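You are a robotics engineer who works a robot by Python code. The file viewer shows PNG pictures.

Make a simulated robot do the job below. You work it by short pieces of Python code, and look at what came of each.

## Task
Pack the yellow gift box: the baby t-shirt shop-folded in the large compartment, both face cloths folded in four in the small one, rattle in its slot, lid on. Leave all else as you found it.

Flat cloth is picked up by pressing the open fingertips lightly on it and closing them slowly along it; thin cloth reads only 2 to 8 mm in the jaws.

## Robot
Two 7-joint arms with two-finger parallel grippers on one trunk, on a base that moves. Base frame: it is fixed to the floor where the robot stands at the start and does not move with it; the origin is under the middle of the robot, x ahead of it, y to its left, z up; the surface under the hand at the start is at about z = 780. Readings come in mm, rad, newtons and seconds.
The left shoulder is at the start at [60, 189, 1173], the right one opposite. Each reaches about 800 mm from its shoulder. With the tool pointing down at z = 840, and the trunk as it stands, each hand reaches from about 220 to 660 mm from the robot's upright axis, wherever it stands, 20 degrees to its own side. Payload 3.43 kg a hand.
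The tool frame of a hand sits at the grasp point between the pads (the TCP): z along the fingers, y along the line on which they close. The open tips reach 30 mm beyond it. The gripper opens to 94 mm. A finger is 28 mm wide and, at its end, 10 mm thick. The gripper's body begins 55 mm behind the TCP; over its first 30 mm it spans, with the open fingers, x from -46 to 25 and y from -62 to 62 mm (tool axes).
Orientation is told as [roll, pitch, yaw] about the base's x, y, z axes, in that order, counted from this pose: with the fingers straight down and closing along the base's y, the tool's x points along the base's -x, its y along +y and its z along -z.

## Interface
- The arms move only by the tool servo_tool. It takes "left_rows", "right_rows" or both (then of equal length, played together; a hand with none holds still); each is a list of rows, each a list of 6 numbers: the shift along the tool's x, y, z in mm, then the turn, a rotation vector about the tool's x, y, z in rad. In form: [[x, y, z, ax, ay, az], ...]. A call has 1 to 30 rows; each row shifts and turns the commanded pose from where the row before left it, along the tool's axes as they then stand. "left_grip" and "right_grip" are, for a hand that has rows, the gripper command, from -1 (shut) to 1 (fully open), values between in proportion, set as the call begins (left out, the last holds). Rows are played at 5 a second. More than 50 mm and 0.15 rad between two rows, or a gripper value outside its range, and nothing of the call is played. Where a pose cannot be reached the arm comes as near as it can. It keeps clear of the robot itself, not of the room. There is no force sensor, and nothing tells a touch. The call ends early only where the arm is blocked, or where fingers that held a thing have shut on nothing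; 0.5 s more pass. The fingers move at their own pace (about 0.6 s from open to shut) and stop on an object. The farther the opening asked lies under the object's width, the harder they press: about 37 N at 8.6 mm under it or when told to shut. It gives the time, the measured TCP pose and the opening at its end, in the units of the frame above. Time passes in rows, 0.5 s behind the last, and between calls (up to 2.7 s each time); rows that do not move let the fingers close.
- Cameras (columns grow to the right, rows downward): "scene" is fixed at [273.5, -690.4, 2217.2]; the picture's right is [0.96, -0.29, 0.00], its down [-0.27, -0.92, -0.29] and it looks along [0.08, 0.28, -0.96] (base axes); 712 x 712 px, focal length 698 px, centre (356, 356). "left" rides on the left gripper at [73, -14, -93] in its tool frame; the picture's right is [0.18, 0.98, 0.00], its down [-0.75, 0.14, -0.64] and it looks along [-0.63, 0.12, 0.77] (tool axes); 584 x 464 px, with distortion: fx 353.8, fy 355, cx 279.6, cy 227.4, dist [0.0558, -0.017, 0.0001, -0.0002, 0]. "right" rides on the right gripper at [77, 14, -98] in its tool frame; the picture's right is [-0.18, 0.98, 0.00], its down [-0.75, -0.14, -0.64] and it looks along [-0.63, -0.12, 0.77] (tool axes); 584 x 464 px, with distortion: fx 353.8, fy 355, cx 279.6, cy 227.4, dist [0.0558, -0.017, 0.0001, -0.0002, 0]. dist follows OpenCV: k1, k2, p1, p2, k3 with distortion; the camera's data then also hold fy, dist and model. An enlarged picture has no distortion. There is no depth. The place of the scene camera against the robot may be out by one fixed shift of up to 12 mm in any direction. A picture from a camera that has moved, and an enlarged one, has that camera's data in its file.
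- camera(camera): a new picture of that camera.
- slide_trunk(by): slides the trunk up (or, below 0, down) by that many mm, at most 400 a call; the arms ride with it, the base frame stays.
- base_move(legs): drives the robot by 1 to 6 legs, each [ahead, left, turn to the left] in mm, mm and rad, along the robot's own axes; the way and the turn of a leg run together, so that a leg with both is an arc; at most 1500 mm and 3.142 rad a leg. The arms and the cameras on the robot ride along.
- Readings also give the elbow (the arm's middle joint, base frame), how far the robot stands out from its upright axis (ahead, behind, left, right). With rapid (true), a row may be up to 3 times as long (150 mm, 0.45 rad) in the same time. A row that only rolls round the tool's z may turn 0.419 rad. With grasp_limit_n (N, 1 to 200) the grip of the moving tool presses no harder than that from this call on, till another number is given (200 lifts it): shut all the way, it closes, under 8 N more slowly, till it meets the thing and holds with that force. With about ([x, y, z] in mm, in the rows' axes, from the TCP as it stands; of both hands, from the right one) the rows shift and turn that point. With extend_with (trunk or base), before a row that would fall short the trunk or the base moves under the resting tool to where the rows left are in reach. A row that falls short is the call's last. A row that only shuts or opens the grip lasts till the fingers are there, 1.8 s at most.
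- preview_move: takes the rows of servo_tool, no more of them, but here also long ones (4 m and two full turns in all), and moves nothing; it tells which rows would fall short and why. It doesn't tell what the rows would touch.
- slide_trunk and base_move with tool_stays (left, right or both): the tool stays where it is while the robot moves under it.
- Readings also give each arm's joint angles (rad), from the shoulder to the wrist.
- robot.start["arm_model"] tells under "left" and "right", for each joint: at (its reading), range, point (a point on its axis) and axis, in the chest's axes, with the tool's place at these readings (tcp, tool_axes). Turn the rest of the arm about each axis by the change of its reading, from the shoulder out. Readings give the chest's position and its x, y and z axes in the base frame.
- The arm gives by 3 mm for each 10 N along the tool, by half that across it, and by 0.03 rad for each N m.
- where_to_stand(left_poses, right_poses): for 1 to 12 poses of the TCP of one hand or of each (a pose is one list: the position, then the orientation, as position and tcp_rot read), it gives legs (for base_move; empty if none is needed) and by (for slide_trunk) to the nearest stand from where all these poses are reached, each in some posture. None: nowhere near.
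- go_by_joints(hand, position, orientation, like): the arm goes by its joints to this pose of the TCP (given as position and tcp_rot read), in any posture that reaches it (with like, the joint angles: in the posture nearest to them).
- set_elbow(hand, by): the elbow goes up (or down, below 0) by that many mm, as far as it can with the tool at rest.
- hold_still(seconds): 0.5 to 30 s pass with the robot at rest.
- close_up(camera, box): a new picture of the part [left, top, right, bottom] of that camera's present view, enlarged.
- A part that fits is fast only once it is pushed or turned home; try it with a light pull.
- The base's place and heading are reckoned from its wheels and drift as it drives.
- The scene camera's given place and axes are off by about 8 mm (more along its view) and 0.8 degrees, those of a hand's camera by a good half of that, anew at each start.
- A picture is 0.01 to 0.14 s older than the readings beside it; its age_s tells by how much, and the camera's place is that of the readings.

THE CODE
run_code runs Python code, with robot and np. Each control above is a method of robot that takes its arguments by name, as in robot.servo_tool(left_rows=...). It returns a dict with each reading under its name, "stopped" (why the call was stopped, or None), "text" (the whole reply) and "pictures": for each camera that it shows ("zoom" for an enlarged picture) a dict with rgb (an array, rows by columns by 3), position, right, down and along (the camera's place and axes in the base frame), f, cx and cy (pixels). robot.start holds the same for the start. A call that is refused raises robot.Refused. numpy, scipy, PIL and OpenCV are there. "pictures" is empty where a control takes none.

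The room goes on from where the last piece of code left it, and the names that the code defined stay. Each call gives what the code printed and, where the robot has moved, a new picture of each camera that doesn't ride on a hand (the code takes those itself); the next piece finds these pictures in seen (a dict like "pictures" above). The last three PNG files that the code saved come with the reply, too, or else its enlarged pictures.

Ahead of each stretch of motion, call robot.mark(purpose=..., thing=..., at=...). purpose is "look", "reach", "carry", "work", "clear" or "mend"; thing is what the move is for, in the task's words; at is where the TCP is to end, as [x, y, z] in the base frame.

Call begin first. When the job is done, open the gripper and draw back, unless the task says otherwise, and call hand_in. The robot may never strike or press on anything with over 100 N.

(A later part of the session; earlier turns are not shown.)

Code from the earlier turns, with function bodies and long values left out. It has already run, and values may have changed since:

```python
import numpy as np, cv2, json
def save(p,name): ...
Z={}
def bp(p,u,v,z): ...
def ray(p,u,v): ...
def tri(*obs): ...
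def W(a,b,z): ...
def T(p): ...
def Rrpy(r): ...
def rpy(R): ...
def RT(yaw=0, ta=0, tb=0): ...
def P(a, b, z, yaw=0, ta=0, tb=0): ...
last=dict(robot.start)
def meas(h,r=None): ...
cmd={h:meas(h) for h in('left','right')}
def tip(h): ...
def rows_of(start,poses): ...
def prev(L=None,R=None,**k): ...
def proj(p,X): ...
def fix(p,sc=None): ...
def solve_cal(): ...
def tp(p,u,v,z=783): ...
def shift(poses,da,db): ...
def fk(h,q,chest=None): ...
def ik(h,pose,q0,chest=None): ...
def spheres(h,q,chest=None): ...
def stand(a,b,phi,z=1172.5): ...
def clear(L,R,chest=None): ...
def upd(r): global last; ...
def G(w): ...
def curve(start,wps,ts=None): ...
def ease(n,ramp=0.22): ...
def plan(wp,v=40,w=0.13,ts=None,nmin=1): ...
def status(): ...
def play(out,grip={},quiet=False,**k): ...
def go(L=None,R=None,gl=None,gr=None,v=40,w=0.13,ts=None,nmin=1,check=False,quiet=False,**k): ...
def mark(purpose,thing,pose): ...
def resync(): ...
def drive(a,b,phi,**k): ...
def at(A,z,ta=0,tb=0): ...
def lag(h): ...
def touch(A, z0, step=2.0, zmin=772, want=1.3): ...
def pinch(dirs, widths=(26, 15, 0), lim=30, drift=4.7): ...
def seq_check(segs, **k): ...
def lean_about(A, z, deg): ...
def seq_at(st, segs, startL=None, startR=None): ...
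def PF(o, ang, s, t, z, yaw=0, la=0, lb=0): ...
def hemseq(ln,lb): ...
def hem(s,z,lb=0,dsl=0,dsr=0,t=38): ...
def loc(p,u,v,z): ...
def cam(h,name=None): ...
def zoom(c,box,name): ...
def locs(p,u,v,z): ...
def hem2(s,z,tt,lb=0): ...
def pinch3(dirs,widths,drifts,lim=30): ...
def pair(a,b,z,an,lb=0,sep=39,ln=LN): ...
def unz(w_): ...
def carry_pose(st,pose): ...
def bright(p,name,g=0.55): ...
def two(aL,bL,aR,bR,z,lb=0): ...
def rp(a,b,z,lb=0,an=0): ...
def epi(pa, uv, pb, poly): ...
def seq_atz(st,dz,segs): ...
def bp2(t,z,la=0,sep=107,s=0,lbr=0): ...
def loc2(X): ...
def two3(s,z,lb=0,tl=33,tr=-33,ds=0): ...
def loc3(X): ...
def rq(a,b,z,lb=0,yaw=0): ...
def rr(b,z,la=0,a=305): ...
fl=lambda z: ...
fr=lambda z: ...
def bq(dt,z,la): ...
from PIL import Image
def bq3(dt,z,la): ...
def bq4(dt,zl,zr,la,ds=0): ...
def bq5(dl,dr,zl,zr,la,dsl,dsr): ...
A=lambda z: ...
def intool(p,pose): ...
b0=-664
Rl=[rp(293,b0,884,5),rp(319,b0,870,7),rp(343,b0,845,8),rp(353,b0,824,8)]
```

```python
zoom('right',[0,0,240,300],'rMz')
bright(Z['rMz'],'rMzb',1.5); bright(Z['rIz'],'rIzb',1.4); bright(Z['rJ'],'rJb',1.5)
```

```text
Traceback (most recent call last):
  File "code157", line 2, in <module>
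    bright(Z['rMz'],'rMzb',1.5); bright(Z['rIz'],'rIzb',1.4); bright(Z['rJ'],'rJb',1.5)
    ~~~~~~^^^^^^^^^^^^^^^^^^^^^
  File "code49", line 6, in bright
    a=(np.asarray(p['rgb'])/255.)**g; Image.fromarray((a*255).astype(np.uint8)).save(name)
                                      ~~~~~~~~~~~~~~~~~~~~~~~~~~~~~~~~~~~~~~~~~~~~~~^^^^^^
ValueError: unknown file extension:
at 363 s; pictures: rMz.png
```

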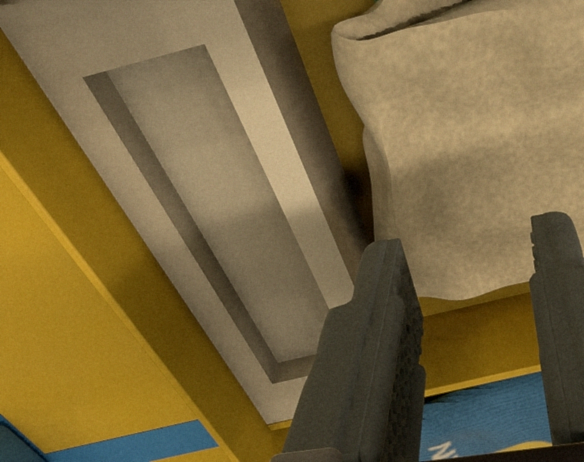

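```python
def TT(*o):
    X,e=tri(*o); return T(X).round(1),np.round(e,1)
print('far-right top',TT((Z['rMz'],82,78),(Z['rIz'],109,22)))
print('far-left top',TT((Z['rMz'],273,383),(Z['rIz'],260,292),(Z['rJ'],61,250)))
print('far-left bottom',TT((Z['rMz'],278,363),(Z['rIz'],269,277),(Z['rJ'],68,238)))
print('near-left top',TT((Z['rIz'],329,279),(Z['rJ'],109,239)))
for z in (835,838,841):
    print(z,[T(bp(Z['rMz'],u,v,z)).round(1) for u,v in [(82,78),(205,44),(273,383)]],[T(bp(Z['rIz'],u,v,z)).round(1) for u,v in [(109,22),(260,292),(329,279)]])
for z in (810,815,820,825):
    print('floor',z,T(bp(Z['rMz'],278,363,z)).round(1),T(bp(Z['rMz'],106,72,z)).round(1),T(bp(Z['rIz'],269,277,z)).round(1))
# bow
print('bow tip +b', TT((Z['rIz'],112,440),(Z['rI'],38,246)))
```

```text
far-right top (array([ 448.7, -722.9,  842.6]), array([0.1, 0.1]))
far-left top (array([ 449.8, -598.9,  834.2]), array([0.7, 1. , 0.6]))
far-left bottom (array([ 448. , -601. ,  823.7]), array([0.3, 0.6, 0.5]))
near-left top (array([ 414.7, -599. ,  832.1]), array([0.8, 0.8]))
835 [array([ 453.1, -721.9,  835. ]), array([ 415.8, -723. ,  835. ]), array([ 448.8, -599.3,  835. ])] [array([ 453.2, -722.6,  835. ]), array([ 450.5, -599.3,  835. ]), array([ 412.7, -599.8,  835. ])]
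838 [array([ 451.4, -722.3,  838. ]), array([ 414.8, -723.3,  838. ]), array([ 447.2, -601.6,  838. ])] [array([ 451.3, -722.7,  838. ]), array([ 448.7, -600.7,  838. ]), array([ 411.3, -601.2,  838. ])]
841 [array([ 449.7, -722.6,  841. ]), array([ 413.7, -723.6,  841. ]), array([ 445.6, -604. ,  841. ])] [array([ 449.5, -722.9,  841. ]), array([ 446.9, -602.1,  841. ]), array([ 409.9, -602.7,  841. ])]
floor 810 [ 454.9 -590.5  810. ] [ 458.8 -719.1  810. ] [ 456.3 -595.2  810. ]
floor 815 [ 452.4 -594.2  815. ] [ 456.2 -719.7  815. ] [ 453.4 -597.4  815. ]
floor 820 [ 450.  -597.9  820. ] [ 453.6 -720.3  820. ] [ 450.6 -599.7  820. ]
floor 825 [ 447.5 -601.6  825. ] [ 451.  -720.8  825. ] [ 447.7 -601.9  825. ]
bow tip +b (array([ 297.1, -723.5, 1106.1]), array([0., 0.]))
at 363 s; pictures: none, as the robot has not moved
```

```python
zoom('scene',[410,222,475,292],'sR')
for k,(u,v) in {'h1':(133,206),'h2':(188,255)}.items(): print(k,T(bp(Z['rH'],u,v,798)).round(1))
print(T(bp(Z['rE'],100,264,798)).round(1))
```

```text
h1 [659.  -19.2 798. ]
h2 [644.5  68.2 798. ]
[655.6 -19.8 798. ]
at 363 s; pictures: sR.png
```

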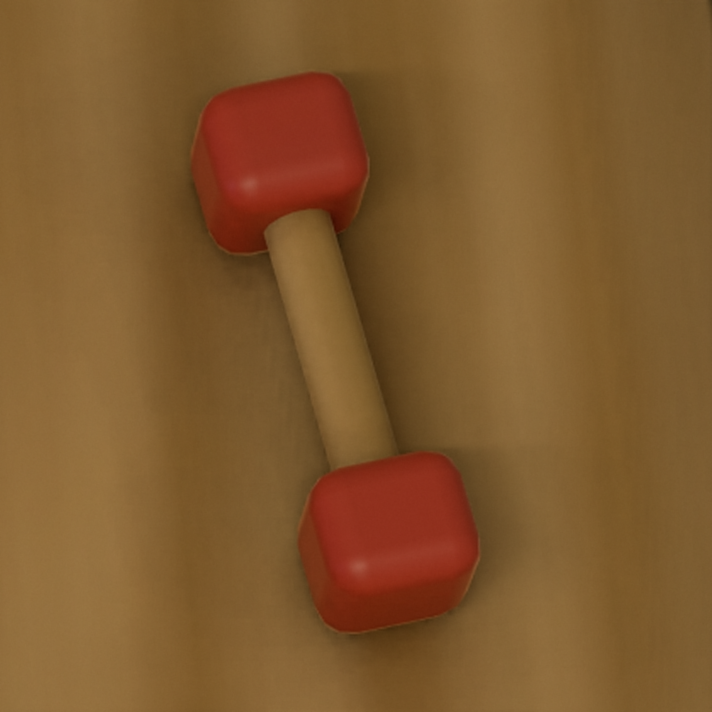

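```python
h1=tp(Z['sR'],389,542,797); h2=tp(Z['sR'],281,163,797)
print(h1.round(1),h2.round(1),np.linalg.norm(h1-h2),np.degrees(np.arctan2(-(h2-h1)[0],(h2-h1)[1])))
e1=tp(Z['sR'],293,345,797);e2=tp(Z['sR'],362,326,797);print('handle dia',np.linalg.norm(e1-e2))
e1=tp(Z['sR'],300,555,797);e2=tp(Z['sR'],473,510,797);print('head w',np.linalg.norm(e1-e2))
rc=np.array([653.,25.]); ran=9.5
Rl=[rp(362,-650,935,2),rp(470,-400,960,0,3),rp(610,-80,925,-3,8),rp(rc[0]-4,rc[1],865,-4,ran)]
go(None,Rl,v=45,check='only')
```

```text
[666.8 -33.5 797. ] [652.   57.2 797. ] 91.90737484457173 9.269251185130564
handle dia 15.857589282628748
head w 39.23084767748194
26 rows every row is in reach [(261, 0, 0), (261, 0, 0), (261, 0, 0), (261, 0, 0), (261, 0, 0), (261, 0, 0), (245, 0, 0), (210, 0, 0), (189, 0, 0), (185, 0, 0)]
at 363 s; pictures: scene
```

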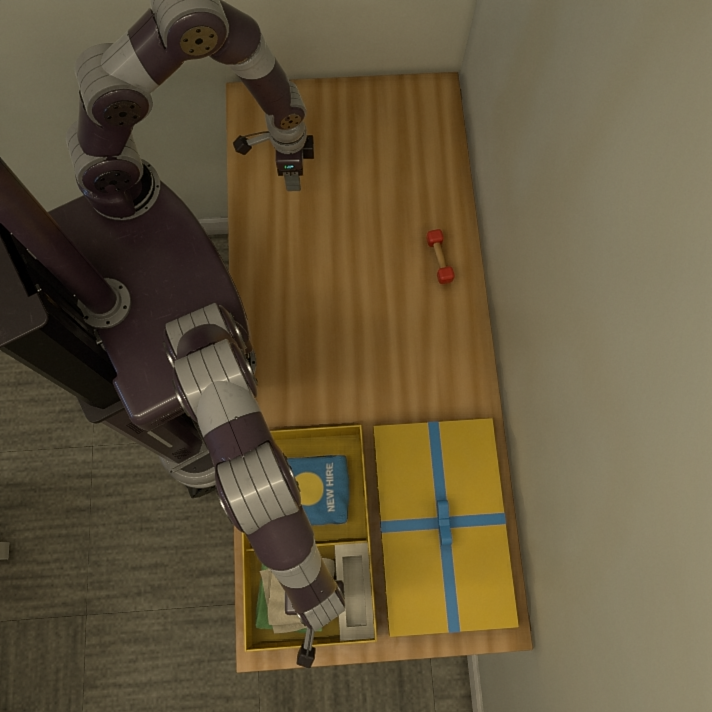

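```python
mark('reach','rattle',rp(rc[0],rc[1],793,-4,ran))
go(None,Rl,gr=45,v=45)
cam('right','rN'); zoom('right',[190,30,390,230],'rNz'); zoom('scene',[210,400,400,670],'sN')
```

```text
left: tip [339.9 150.5 929.2] err [-0.2  0.6 -0.8] rot 0.4 w 42.1 | right: tip [650.8  24.5 864.4] err [ 1.8 -0.3 -0.6] rot 0.3 w 44.9 |  t 369.5
at 370 s; pictures: scene, rN.png, rNz.png, sN.png
```

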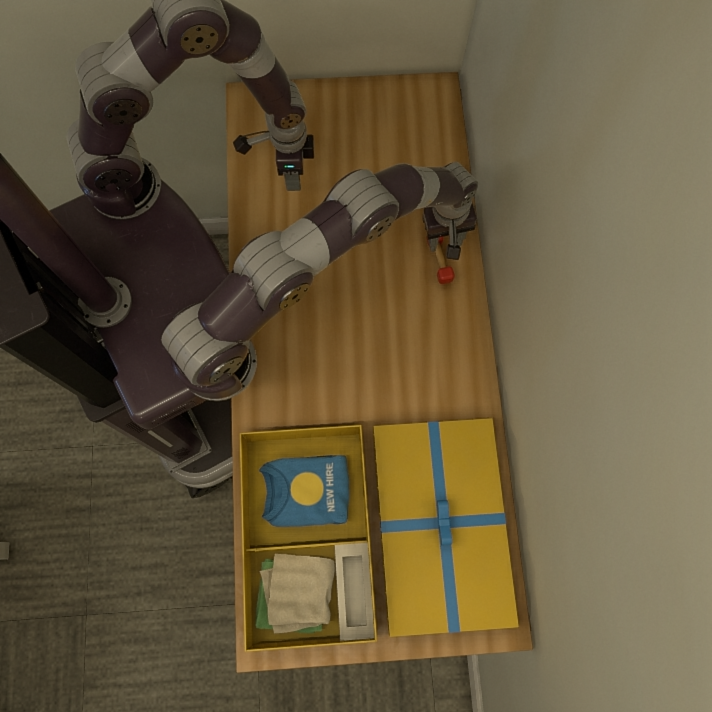

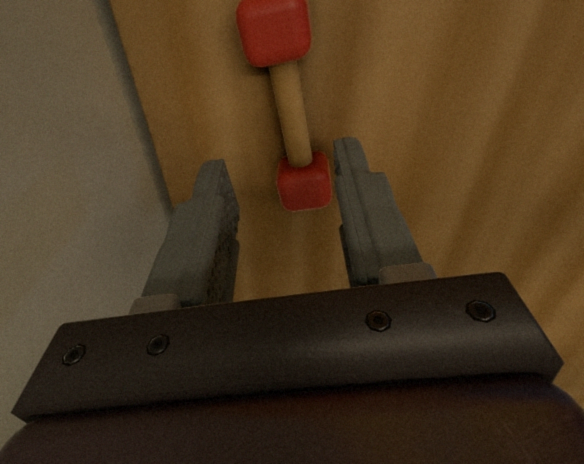

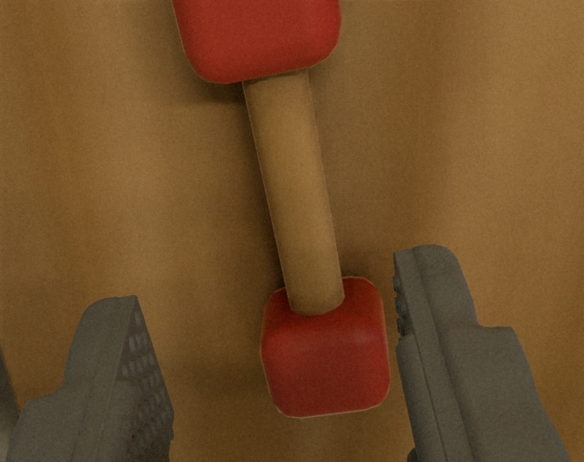

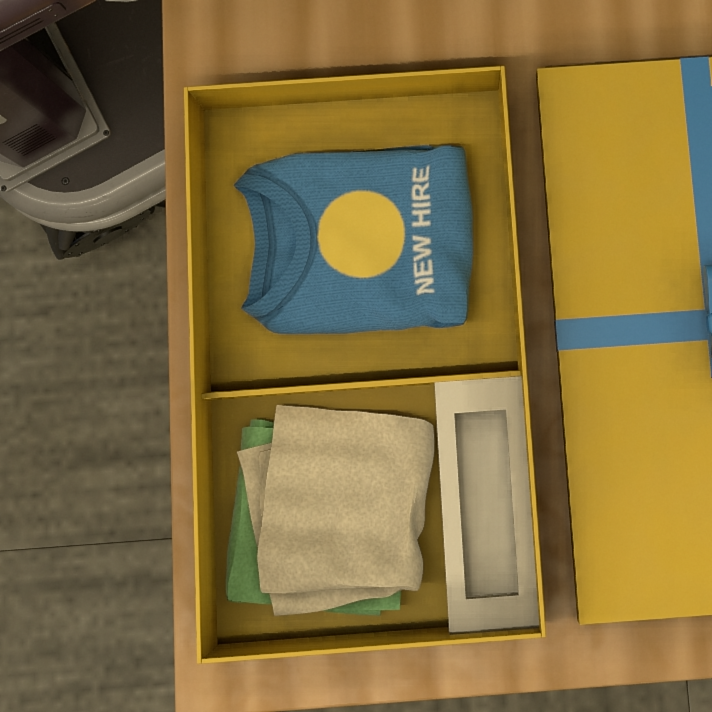

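```python
zoom('scene',[250,545,345,640],'sN2')
for z in (796,799):
    p1=T(bp(Z['rNz'],277,85,z));p2=T(bp(Z['rNz'],316,296,z)); print(z,p1.round(1),p2.round(1),np.degrees(np.arctan2(-(p2-p1)[0],(p2-p1)[1])))
    print(' dia',np.linalg.norm(bp(Z['rNz'],262,180,z)-bp(Z['rNz'],324,170,z)))
    print(' heads',T(bp(Z['rN'],274,29,z)).round(1),T(bp(Z['rNz'],325,347,z)).round(1))
```

```text
796 [655.    2.7 796. ] [645.5  55.9 796. ] 10.136139879279213
 dia 15.105145170689983
 heads [659.5 -14.9 796. ] [642.8  71.8 796. ]
799 [654.8   1.8 799. ] [645.5  54.2 799. ] 10.136139879278941
 dia 14.873539853268662
 heads [659.2 -15.5 799. ] [642.8  69.9 799. ]
at 370 s; pictures: sN2.png
```

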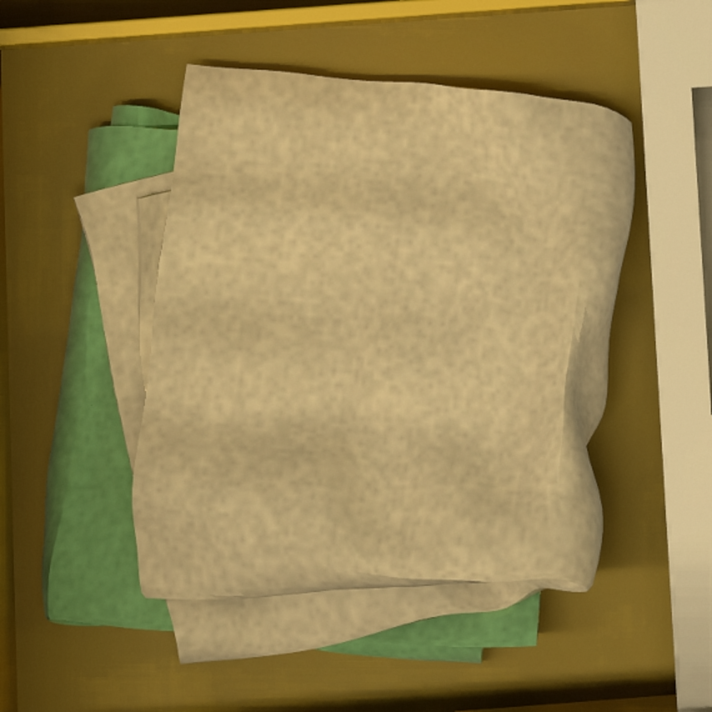

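```python
rc=np.array([649.6,27.3]); ran=9.7
Gp=rp(rc[0],rc[1],794,-4,ran)
mark('reach','rattle',Gp)
go(None,[rp(rc[0]-1,rc[1],825,-4,ran),Gp],gr=36,v=20)
cam('right','rO'); zoom('right',[190,0,390,280],'rOz')
```

```text
left: tip [339.9 150.5 929.3] err [-0.2  0.6 -0.7] rot 0.4 w 42.1 | right: tip [651.2  26.2 793.3] err [ 1.6 -1.  -0.7] rot 0.5 w 35.9 |  t 370.9
at 371 s; pictures: scene, rO.png, rOz.png
```

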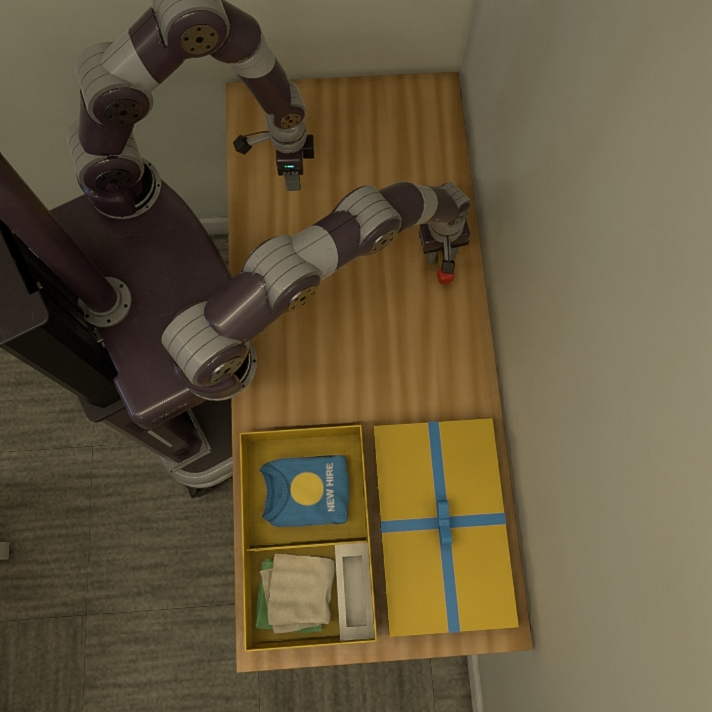

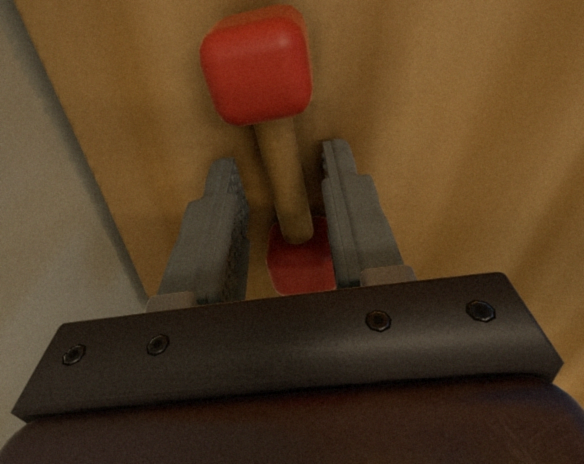

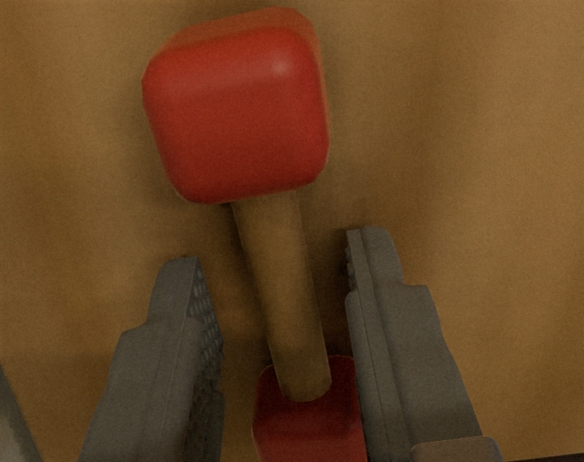

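```python
print('junction top',TT((Z['rNz'],316,315),(Z['rOz'],305,401)))
print('near head top face centre',TT((Z['rN'],274,31),(Z['rOz'],237,115)))
for z in (796,799):
    print(z,'dia',np.linalg.norm(bp(Z['rOz'],255,290,z)-bp(Z['rOz'],316,282,z)),np.linalg.norm(bp(Z['rNz'],262,180,z)-bp(Z['rNz'],324,170,z)))
for z in (806,810,814):
    print(z,'head w',np.linalg.norm(bp(Z['rOz'],151,130,z)-bp(Z['rOz'],327,104,z)),np.linalg.norm(bp(Z['rN'],239,33,z)-bp(Z['rN'],309,24,z)))
# fingertip corners in tool frame
p0,R_=meas('right')
for u,v in [(197,256),(346,231)]:
    o,d=ray(Z['rOz'],u,v); o=R_.T@(o-p0); d=R_.T@d; print((o+d*(30-o[2])/d[2]).round(1))
```

```text
junction top (array([645.2,  60. , 798.9]), array([0.2, 0.2]))
near head top face centre (array([660.9, -11.6, 783.5]), array([0.4, 0.4]))
796 dia 15.169607900699539 15.105145170689983
799 dia 14.804237322565701 14.873539853268662
806 head w 33.558665018884625 32.83382423474493
810 head w 32.38687533595395 32.12641981444032
814 head w 31.215085653023394 31.419015394135467
[ 12.  -18.7  30. ]
[11.8 17.3 30. ]
at 371 s; pictures: none, as the robot has not moved
```

```python
play({'right':[cmd['right']]*3},{'right':0},grasp_limit_n=22)
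zoom('right',[190,0,390,280],'rPz')
mark('carry','rattle',rp(431.5,-662,840,-4,0))
go(None,[rp(rc[0]-2,rc[1]-2,830,-4,ran),rp(rc[0]-15,rc[1]-30,880,-4,ran-1)],v=25)
zoom('right',[190,0,390,280],'rQz')
```

```text
left: tip [339.9 150.5 929.2] err [-0.2  0.6 -0.8] rot 0.4 w 42.1 | right: tip [651.1  26.1 793.3] err [ 1.7 -1.1 -0.7] rot 0.4 w 13.7 |  t 372.7
left: tip [340.2 150.5 929.1] err [ 0.1  0.6 -0.9] rot 0.4 w 42.1 | right: tip [636.   -3.  879.1] err [ 1.5 -0.1 -0.9] rot 0.5 w 13.7 |  t 374.3
at 374 s; pictures: scene, rPz.png, rQz.png
```

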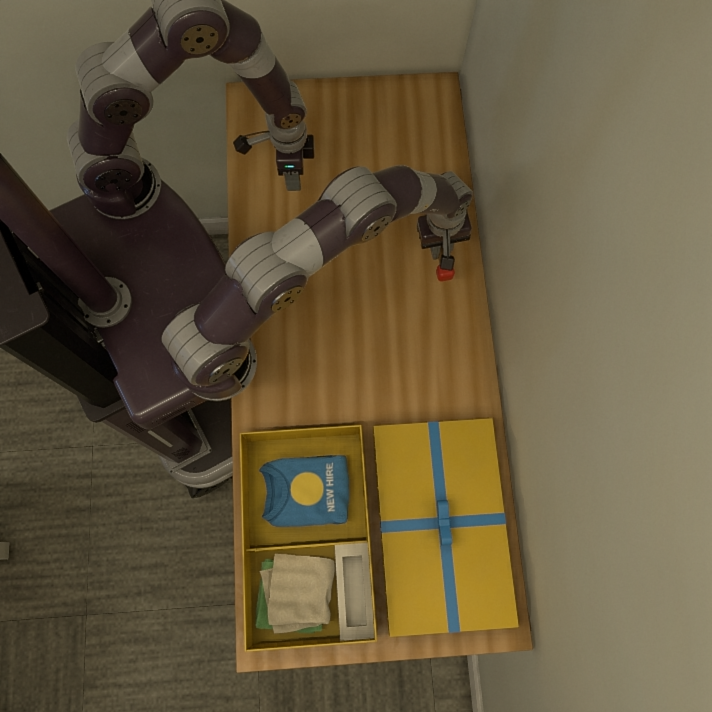

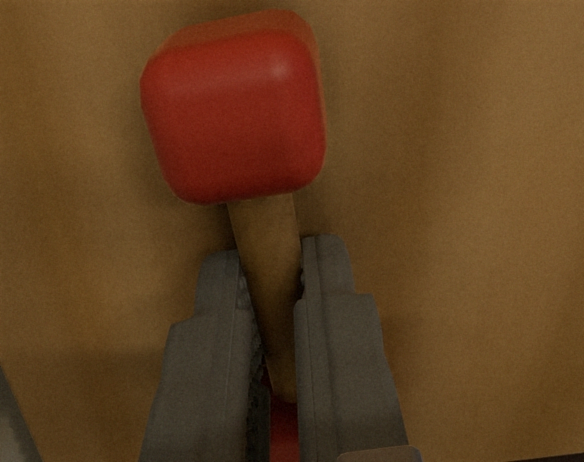

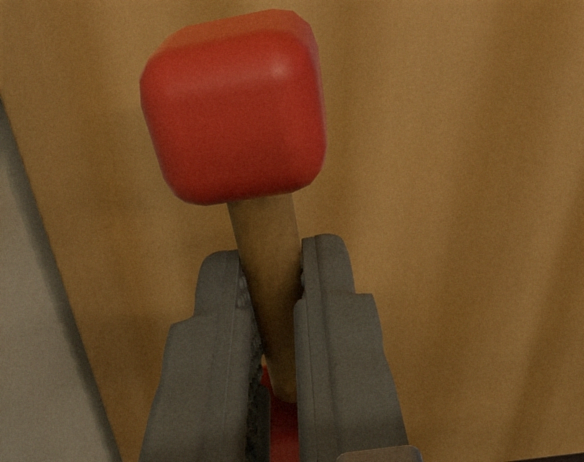

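```python
g0=np.array([651.1,26.1]); ax=np.array([-np.sin(np.radians(ran)),np.cos(np.radians(ran))]); nx=np.array([ax[1],-ax[0]])
for k,(u,v,z) in {'outer_low':(232,17,789),'inner_top':(250,198,811),'side+a':(148,130,809),'side-a':(323,104,807),'junction':(300,401,803)}.items():
    X=T(bp(Z['rPz'],u,v,z)); print(k,round((X[:2]-g0)@ax,1),round((X[:2]-g0)@nx,1))
Rl=[rp(590,-150,935,-4,6),rp(480,-480,945,-4,2),rp(433,-650,915,-4,0),rp(431,-663,888,-4,0)]
go(None,Rl,v=45,check='only')
go(None,Rl,v=45,check=True)
cam('right','rR'); zoom('right',[130,0,430,280],'rRz'); zoom('scene',[300,520,420,660],'sR2')
```

```text
outer_low -58.5 -0.8
inner_top -31.2 -0.5
side+a -46.4 15.8
side-a -44.8 -16.6
junction 30.5 0.2
22 rows every row is in reach [(200, 0, 0), (224, 0, 0), (261, 0, 0), (261, 0, 0), (261, 0, 0), (261, 0, 0), (261, 0, 0), (261, 0, 0), (261, 0, 0)]
left: tip [339.9 149.5 929.7] err [-0.3 -0.4 -0.3] rot 0.4 w 42.1 | right: tip [ 430.4 -662.8  889.5] err [-0.5  0.3  1.5] rot 0.3 w 13.7 |  t 379.8
at 380 s; pictures: scene, rR.png, rRz.png, sR2.png
```

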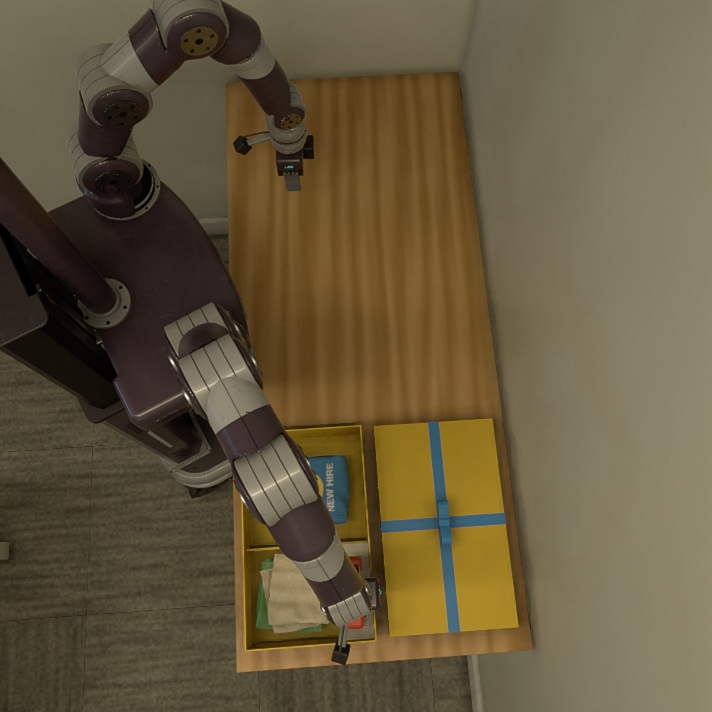

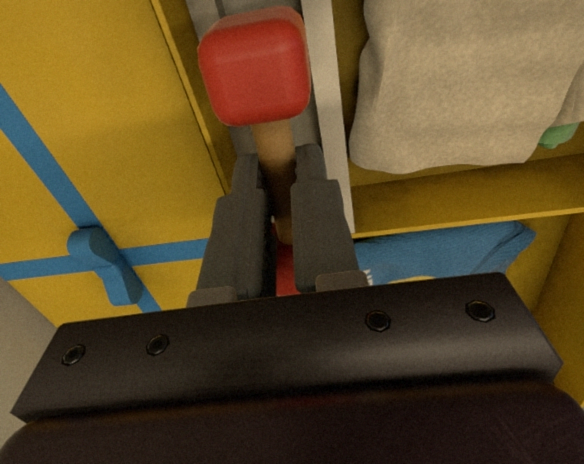

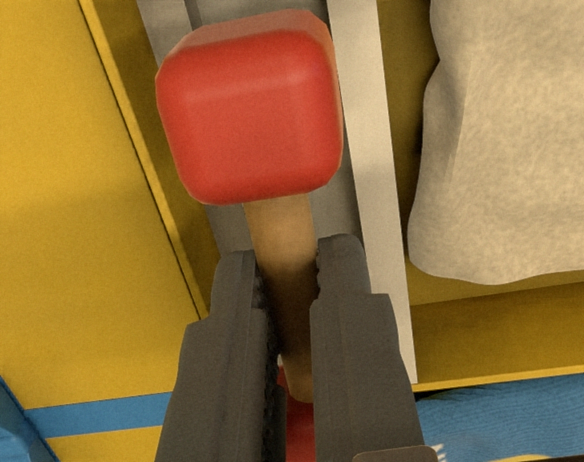

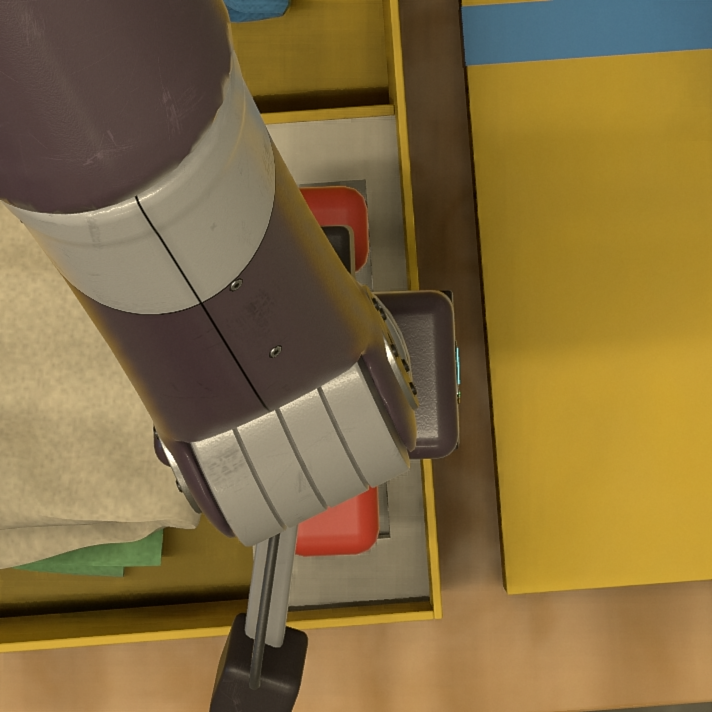

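```python
zoom('scene',[335,548,425,638],'sR3')
```

```text
at 380 s; pictures: sR3.png
```

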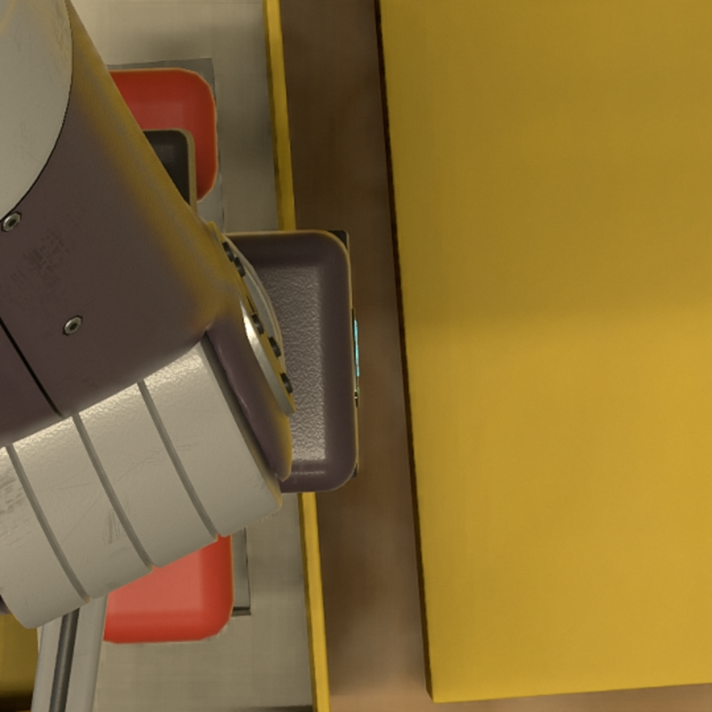

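```python
p=Z['sR3']; print(T(fix(p)['position']))
for k,(u,v,z) in {'slot+b':(211,58,839),'slot-b':(250,615,839),'head+b end':(150,69,902),'head-b end':(160,643,902),'head+b side':(217,135,902),'head-b side':(233,575,902)}.items(): print(k,tp(p,u,v,z).round(1))
p=Z['rRz']
for k,(u,v,z) in {'near edge0':(328,3,838),'near edge1':(360,235,838),'far edge0':(184,3,838),'blockcorner':(416,383,838),'wall_in':(137,3,838)}.items(): print(k,T(bp(p,u,v,z)).round(1))
```

```text
[ 423.3 -618.6 2217.3]
slot+b [ 443.3 -612.1  839. ]
slot-b [ 444.3 -737.6  839. ]
head+b end [ 428.3 -614.   902. ]
head-b end [ 422.9 -736.7  902. ]
head+b side [ 442.7 -629.4  902. ]
head-b side [ 440.1 -723.6  902. ]
near edge0 [ 416.4 -713.9  838. ]
near edge1 [ 415.9 -647.5  838. ]
far edge0 [ 453.4 -720.7  838. ]
blockcorner [ 401.6 -580.5  838. ]
wall_in [ 465.7 -722.9  838. ]
at 380 s; pictures: none, as the robot has not moved
```

```python
go(None,[rp(432.4,-662.7,868,-4,1.8),rp(432.5,-662.6,853,-4,1.8)],v=12)
cam('right','rS'); zoom('right',[130,0,430,280],'rSz'); zoom('scene',[320,548,410,638],'sS')
```

```text
left: tip [339.9 149.4 929.7] err [-0.3 -0.5 -0.3] rot 0.4 w 42.1 | right: tip [ 431.9 -662.3  853.6] err [-0.7  0.3  0.6] rot 0.4 w 13.7 |  t 381.0
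at 381 s; pictures: scene, rS.png, rSz.png, sS.png
```

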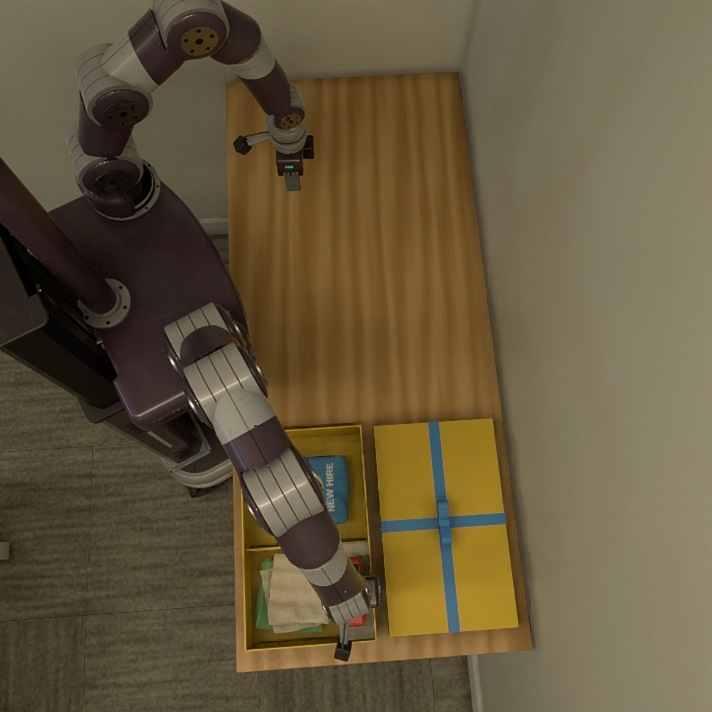

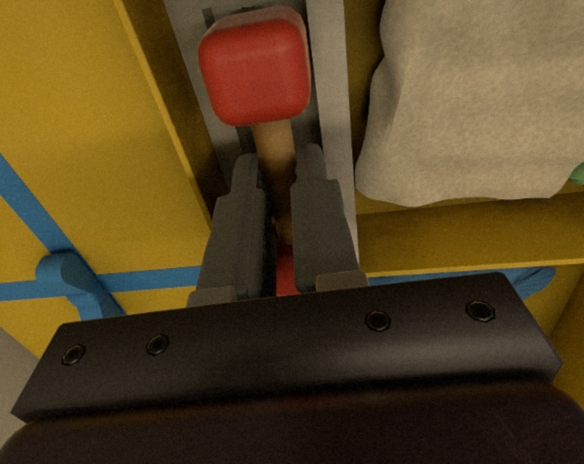

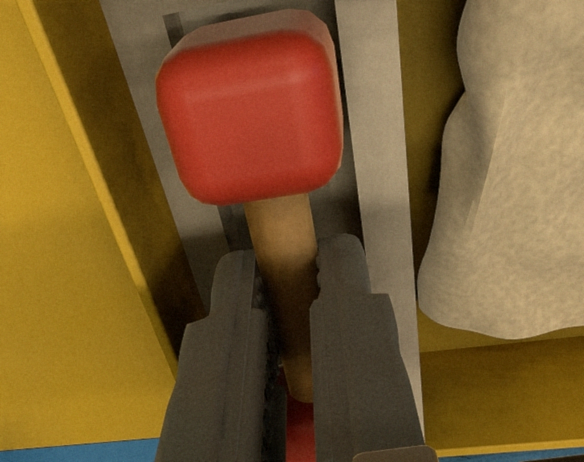

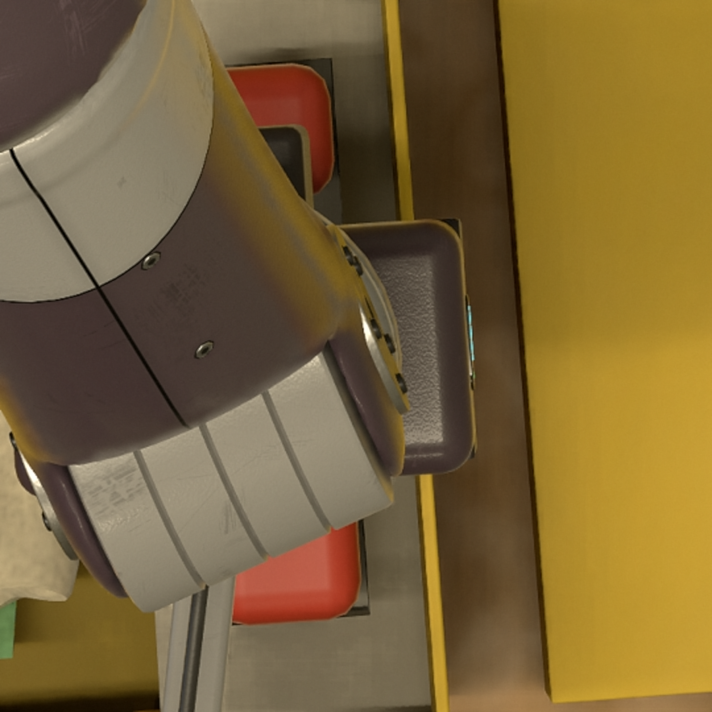

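```python
A=lambda z: rp(432.4,-662.6,z,-4,2.0)
go(None,[A(842)],v=6)
zz=touch({'right':A},842,step=2.0,zmin=837,want=0.9)
zoom('right',[130,0,430,280],'rTz'); zoom('scene',[320,548,410,638],'sT')
```

```text
left: tip [339.9 149.4 929.7] err [-0.3 -0.5 -0.3] rot 0.4 w 42.1 | right: tip [ 431.6 -662.3  843. ] err [-0.9  0.2  1. ] rot 0.2 w 13.7 |  t 381.8
{'right': (840.0, np.float64(840.6), 0.6)}
{'right': (838.0, np.float64(838.9), 0.9)}
{'right': (836.0, np.float64(838.2), 2.2)}
at 384 s; pictures: scene, rTz.png, sT.png
```

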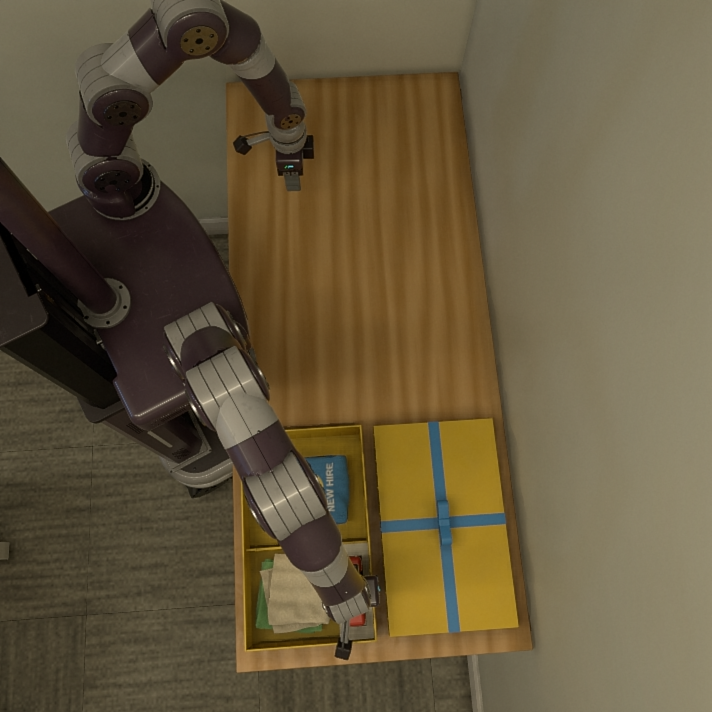

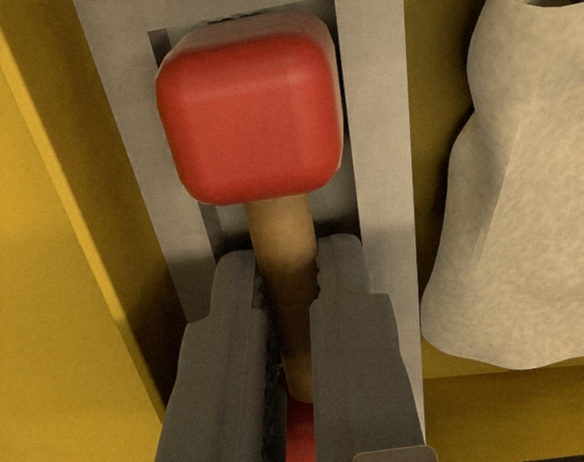

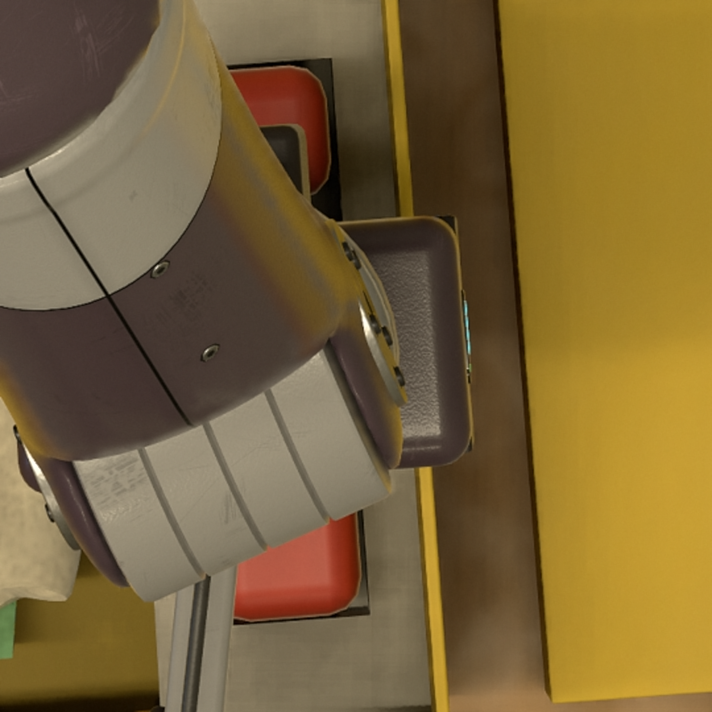

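```python
mark('clear','rattle',rp(440,-655,915,-2,1))
play({'right':[A(838.5),A(839.5),A(840.5)]},{'right':20})
go(None,[rp(431,-662.6,860,-4,2),rp(432,-661,890,-3,2),rp(450,-650,920,-2,1.5)],v=25)
cam('right','rU'); zoom('right',[0,150,240,340],'rUz'); zoom('scene',[420,485,480,560],'sU')
```

```text
left: tip [339.9 149.4 929.7] err [-0.3 -0.5 -0.3] rot 0.4 w 42.1 | right: tip [ 432.1 -662.4  841.9] err [-0.3  0.4  1.4] rot 0.3 w 19.9 |  t 384.5
left: tip [340.  149.7 929.5] err [-0.2 -0.2 -0.5] rot 0.4 w 42.1 | right: tip [ 449.8 -649.7  921. ] err [-0.2  0.3  1. ] rot 0.2 w 19.9 |  t 385.9
at 386 s; pictures: scene, rU.png, rUz.png, sU.png
```

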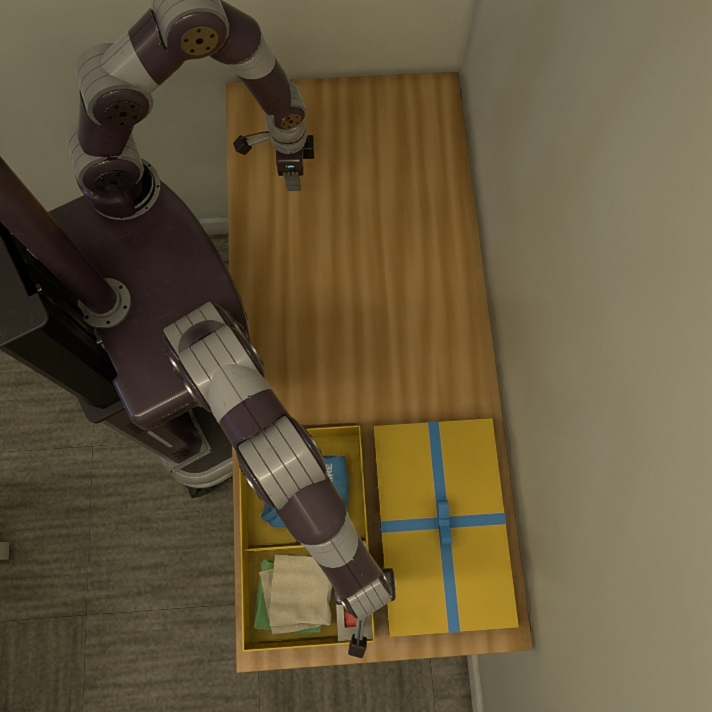

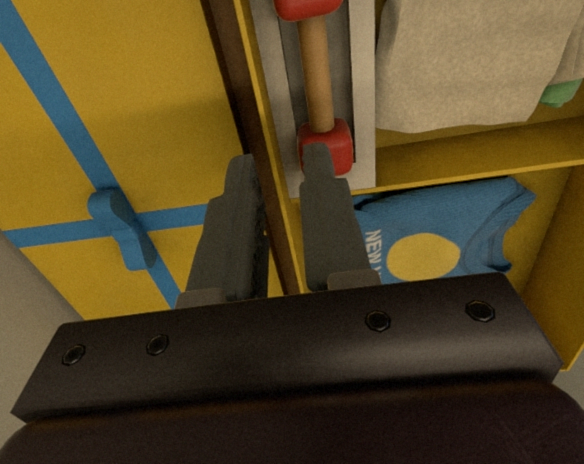

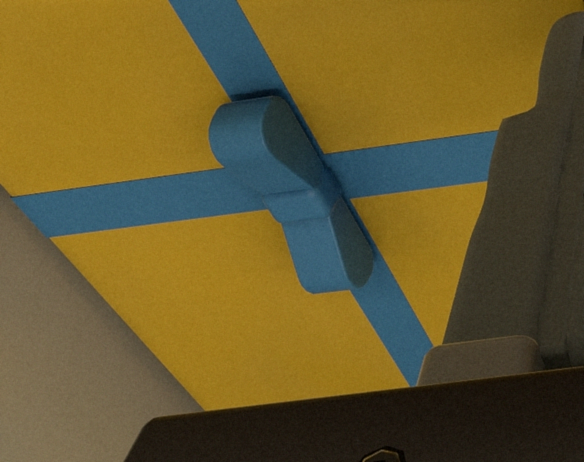

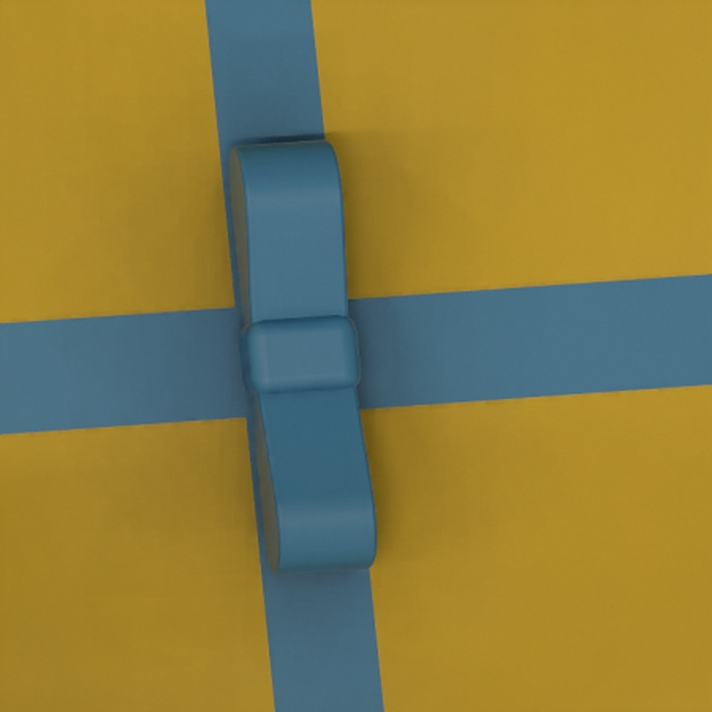

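```python
Image.fromarray(Z['rR']['rgb']).crop((0,180,240,340)).resize((960,640),Image.LANCZOS).save('c1.png')
Image.fromarray(Z['rIz']['rgb']).crop((0,290,260,462)).resize((1040,688),Image.LANCZOS).save('c2.png')
zoom('scene',[225,405,535,665],'sV')
```

```text
at 386 s; pictures: c1.png, c2.png, sV.png
```

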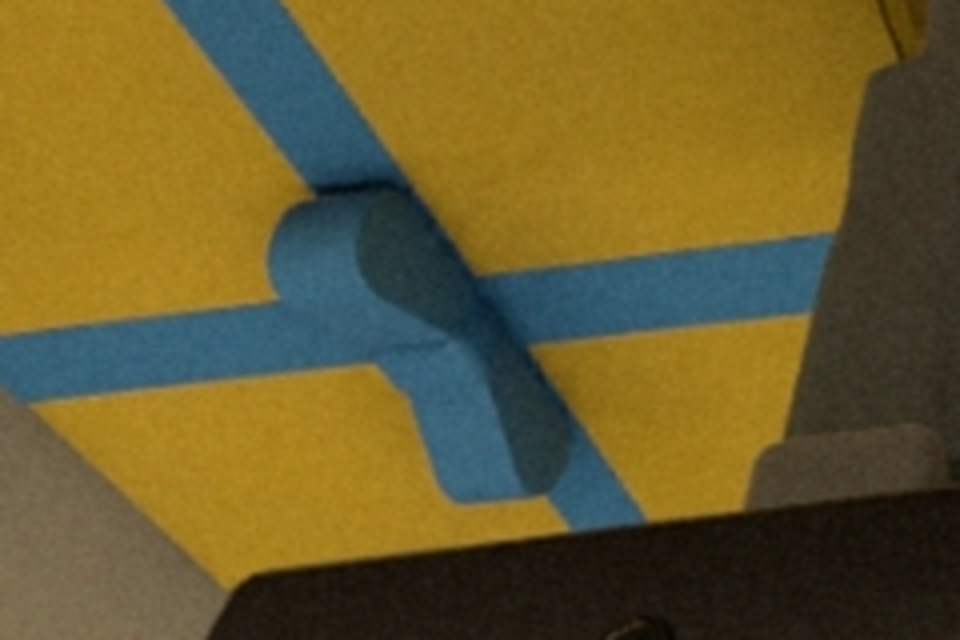

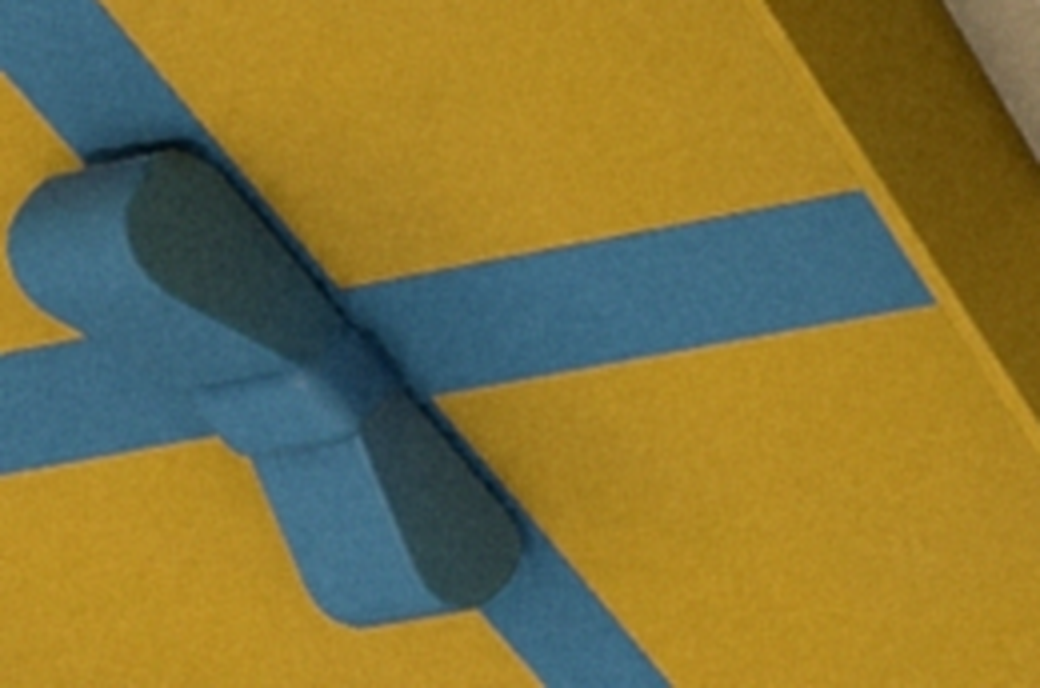

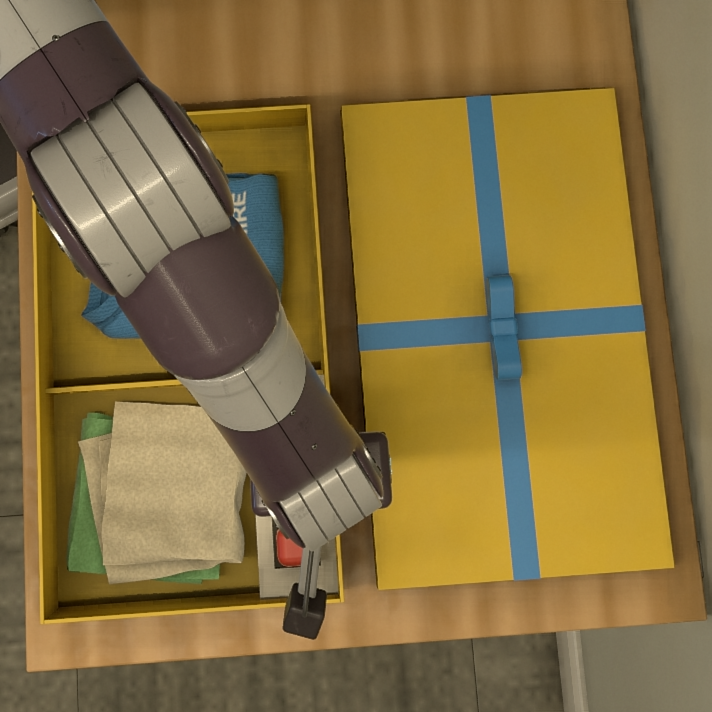

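```python
c1=lambda u,v:(Z['rR'],u/4-0.375,180+v/4-0.375)
c2=lambda u,v:(Z['rIz'],u/4-0.375,290+v/4-0.375)
print('cross -b -a',TT((Z['rUz'],325,154),c1(476,276),c2(340,288)))
print('cross +b -a',TT((Z['rUz'],352,199),c1(530,343),c2(432,397)))
print('far edge +b',TT((Z['rUz'],50,238),c1(32,403)))
print('knot top -b -a',TT((Z['rUz'],313,190),c1(448,343),c2(297,373)))
print('loop -b top',TT((Z['rUz'],263,125),c1(357,250),c2(127,215)))
for z in (808,812,816):
    print(z,[T(bp(*c2(u,v),z)).round(1) for u,v in [(862,190),(935,302)]],[T(bp(Z['rUz'],u,v,z)).round(1) for u,v in [(10,197),(50,238)]])
for z in (812,):
    Ls=np.array([tp(Z['sV'],u,v,z) for u,v in [(343,105.5),(614,88),(674,568),(379,589)]]); print(Ls.round(1),Ls.mean(0).round(1))
    print([round(np.linalg.norm(Ls[i]-Ls[(i+1)%4]),1) for i in range(4)])
Bs=np.array([tp(Z['sV'],u,v,870) for u,v in [(311,104),(343.5,602),(41,623)]]); print(Bs.round(1))
Bo=np.array([tp(Z['sN'],u,v,870) for u,v in [(184,87),(504,66),(545,638),(197,663)]]); print(Bo.round(1),[round(np.linalg.norm(Bo[i]-Bo[(i+1)%4]),1) for i in range(4)])
for u,v in [(300,353),(280,142),(325,570),(245,200),(343,195)]: print(tp(Z['sU'],u,v,832).round(1))
```

```text
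cross -b -a (array([ 601.5, -556.7,  801.7]), array([0.7, 0.6, 1. ]))
cross +b -a (array([ 600.3, -534.5,  801.5]), array([0.9, 0.3, 0.7]))
far edge +b (array([ 739.2, -525.9,  796.7]), array([0., 0.]))
knot top -b -a (array([ 602.4, -552.6,  817.5]), array([0.6, 1. , 1. ]))
loop -b top (array([ 601.5, -585.8,  823.8]), array([0.6, 0.8, 1.4]))
808 [array([ 506.7, -563. ,  808. ]), array([ 506.1, -541.9,  808. ])] [array([ 727.4, -556.9,  808. ]), array([ 725.5, -535. ,  808. ])]
812 [array([ 503.8, -565.2,  812. ]), array([ 503.2, -544.4,  812. ])] [array([ 722.6, -559.7,  812. ]), array([ 720.7, -538.2,  812. ])]
816 [array([ 500.9, -567.4,  816. ]), array([ 500.3, -546.9,  816. ])] [array([ 717.7, -562.6,  816. ]), array([ 715.9, -541.4,  816. ])]
[[ 486.  -360.5  812. ]
 [ 728.2 -359.7  812. ]
 [ 730.4 -760.9  812. ]
 [ 487.3 -761.5  812. ]] [ 608.  -560.7  812. ]
[np.float64(242.2), np.float64(401.2), np.float64(243.1), np.float64(401.0)]
[[ 456.3 -368.2  870. ]
 [ 456.2 -763.3  870. ]
 [ 220.  -763.5  870. ]]
[[ 221.  -368.9  870. ]
 [ 457.8 -367.8  870. ]
 [ 460.  -763.3  870. ]
 [ 223.3 -764.   870. ]] [np.float64(236.8), np.float64(395.5), np.float64(236.7), np.float64(395.1)]
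[ 606.6 -560.6  832. ]
[ 606.7 -518.3  832. ]
[ 607.5 -603.4  832. ]
[ 598.4 -529.5  832. ]
[ 618.6 -529.7  832. ]
at 386 s; pictures: none, as the robot has not moved
```

```python
bw=np.array([612.5,-547.]); ban=1.7
Rl=[rp(520,-605,915,-1,ban),rp(600,-553,885,0,ban),rp(bw[0],bw[1],852,0,ban)]
mark('reach','lid',rp(bw[0],bw[1],805,0,ban))
go(None,Rl,gr=46,v=35,check=True)
cam('right','rV'); zoom('right',[170,20,400,230],'rVz'); zoom('scene',[225,405,535,665],'sW')
```

```text
left: tip [340.1 149.9 929.5] err [-0.1 -0.  -0.5] rot 0.4 w 42.1 | right: tip [ 613.  -546.6  852.7] err [0.4 0.4 0.7] rot 0.3 w 45.6 |  t 388.1
at 388 s; pictures: scene, rV.png, rVz.png, sW.png
```

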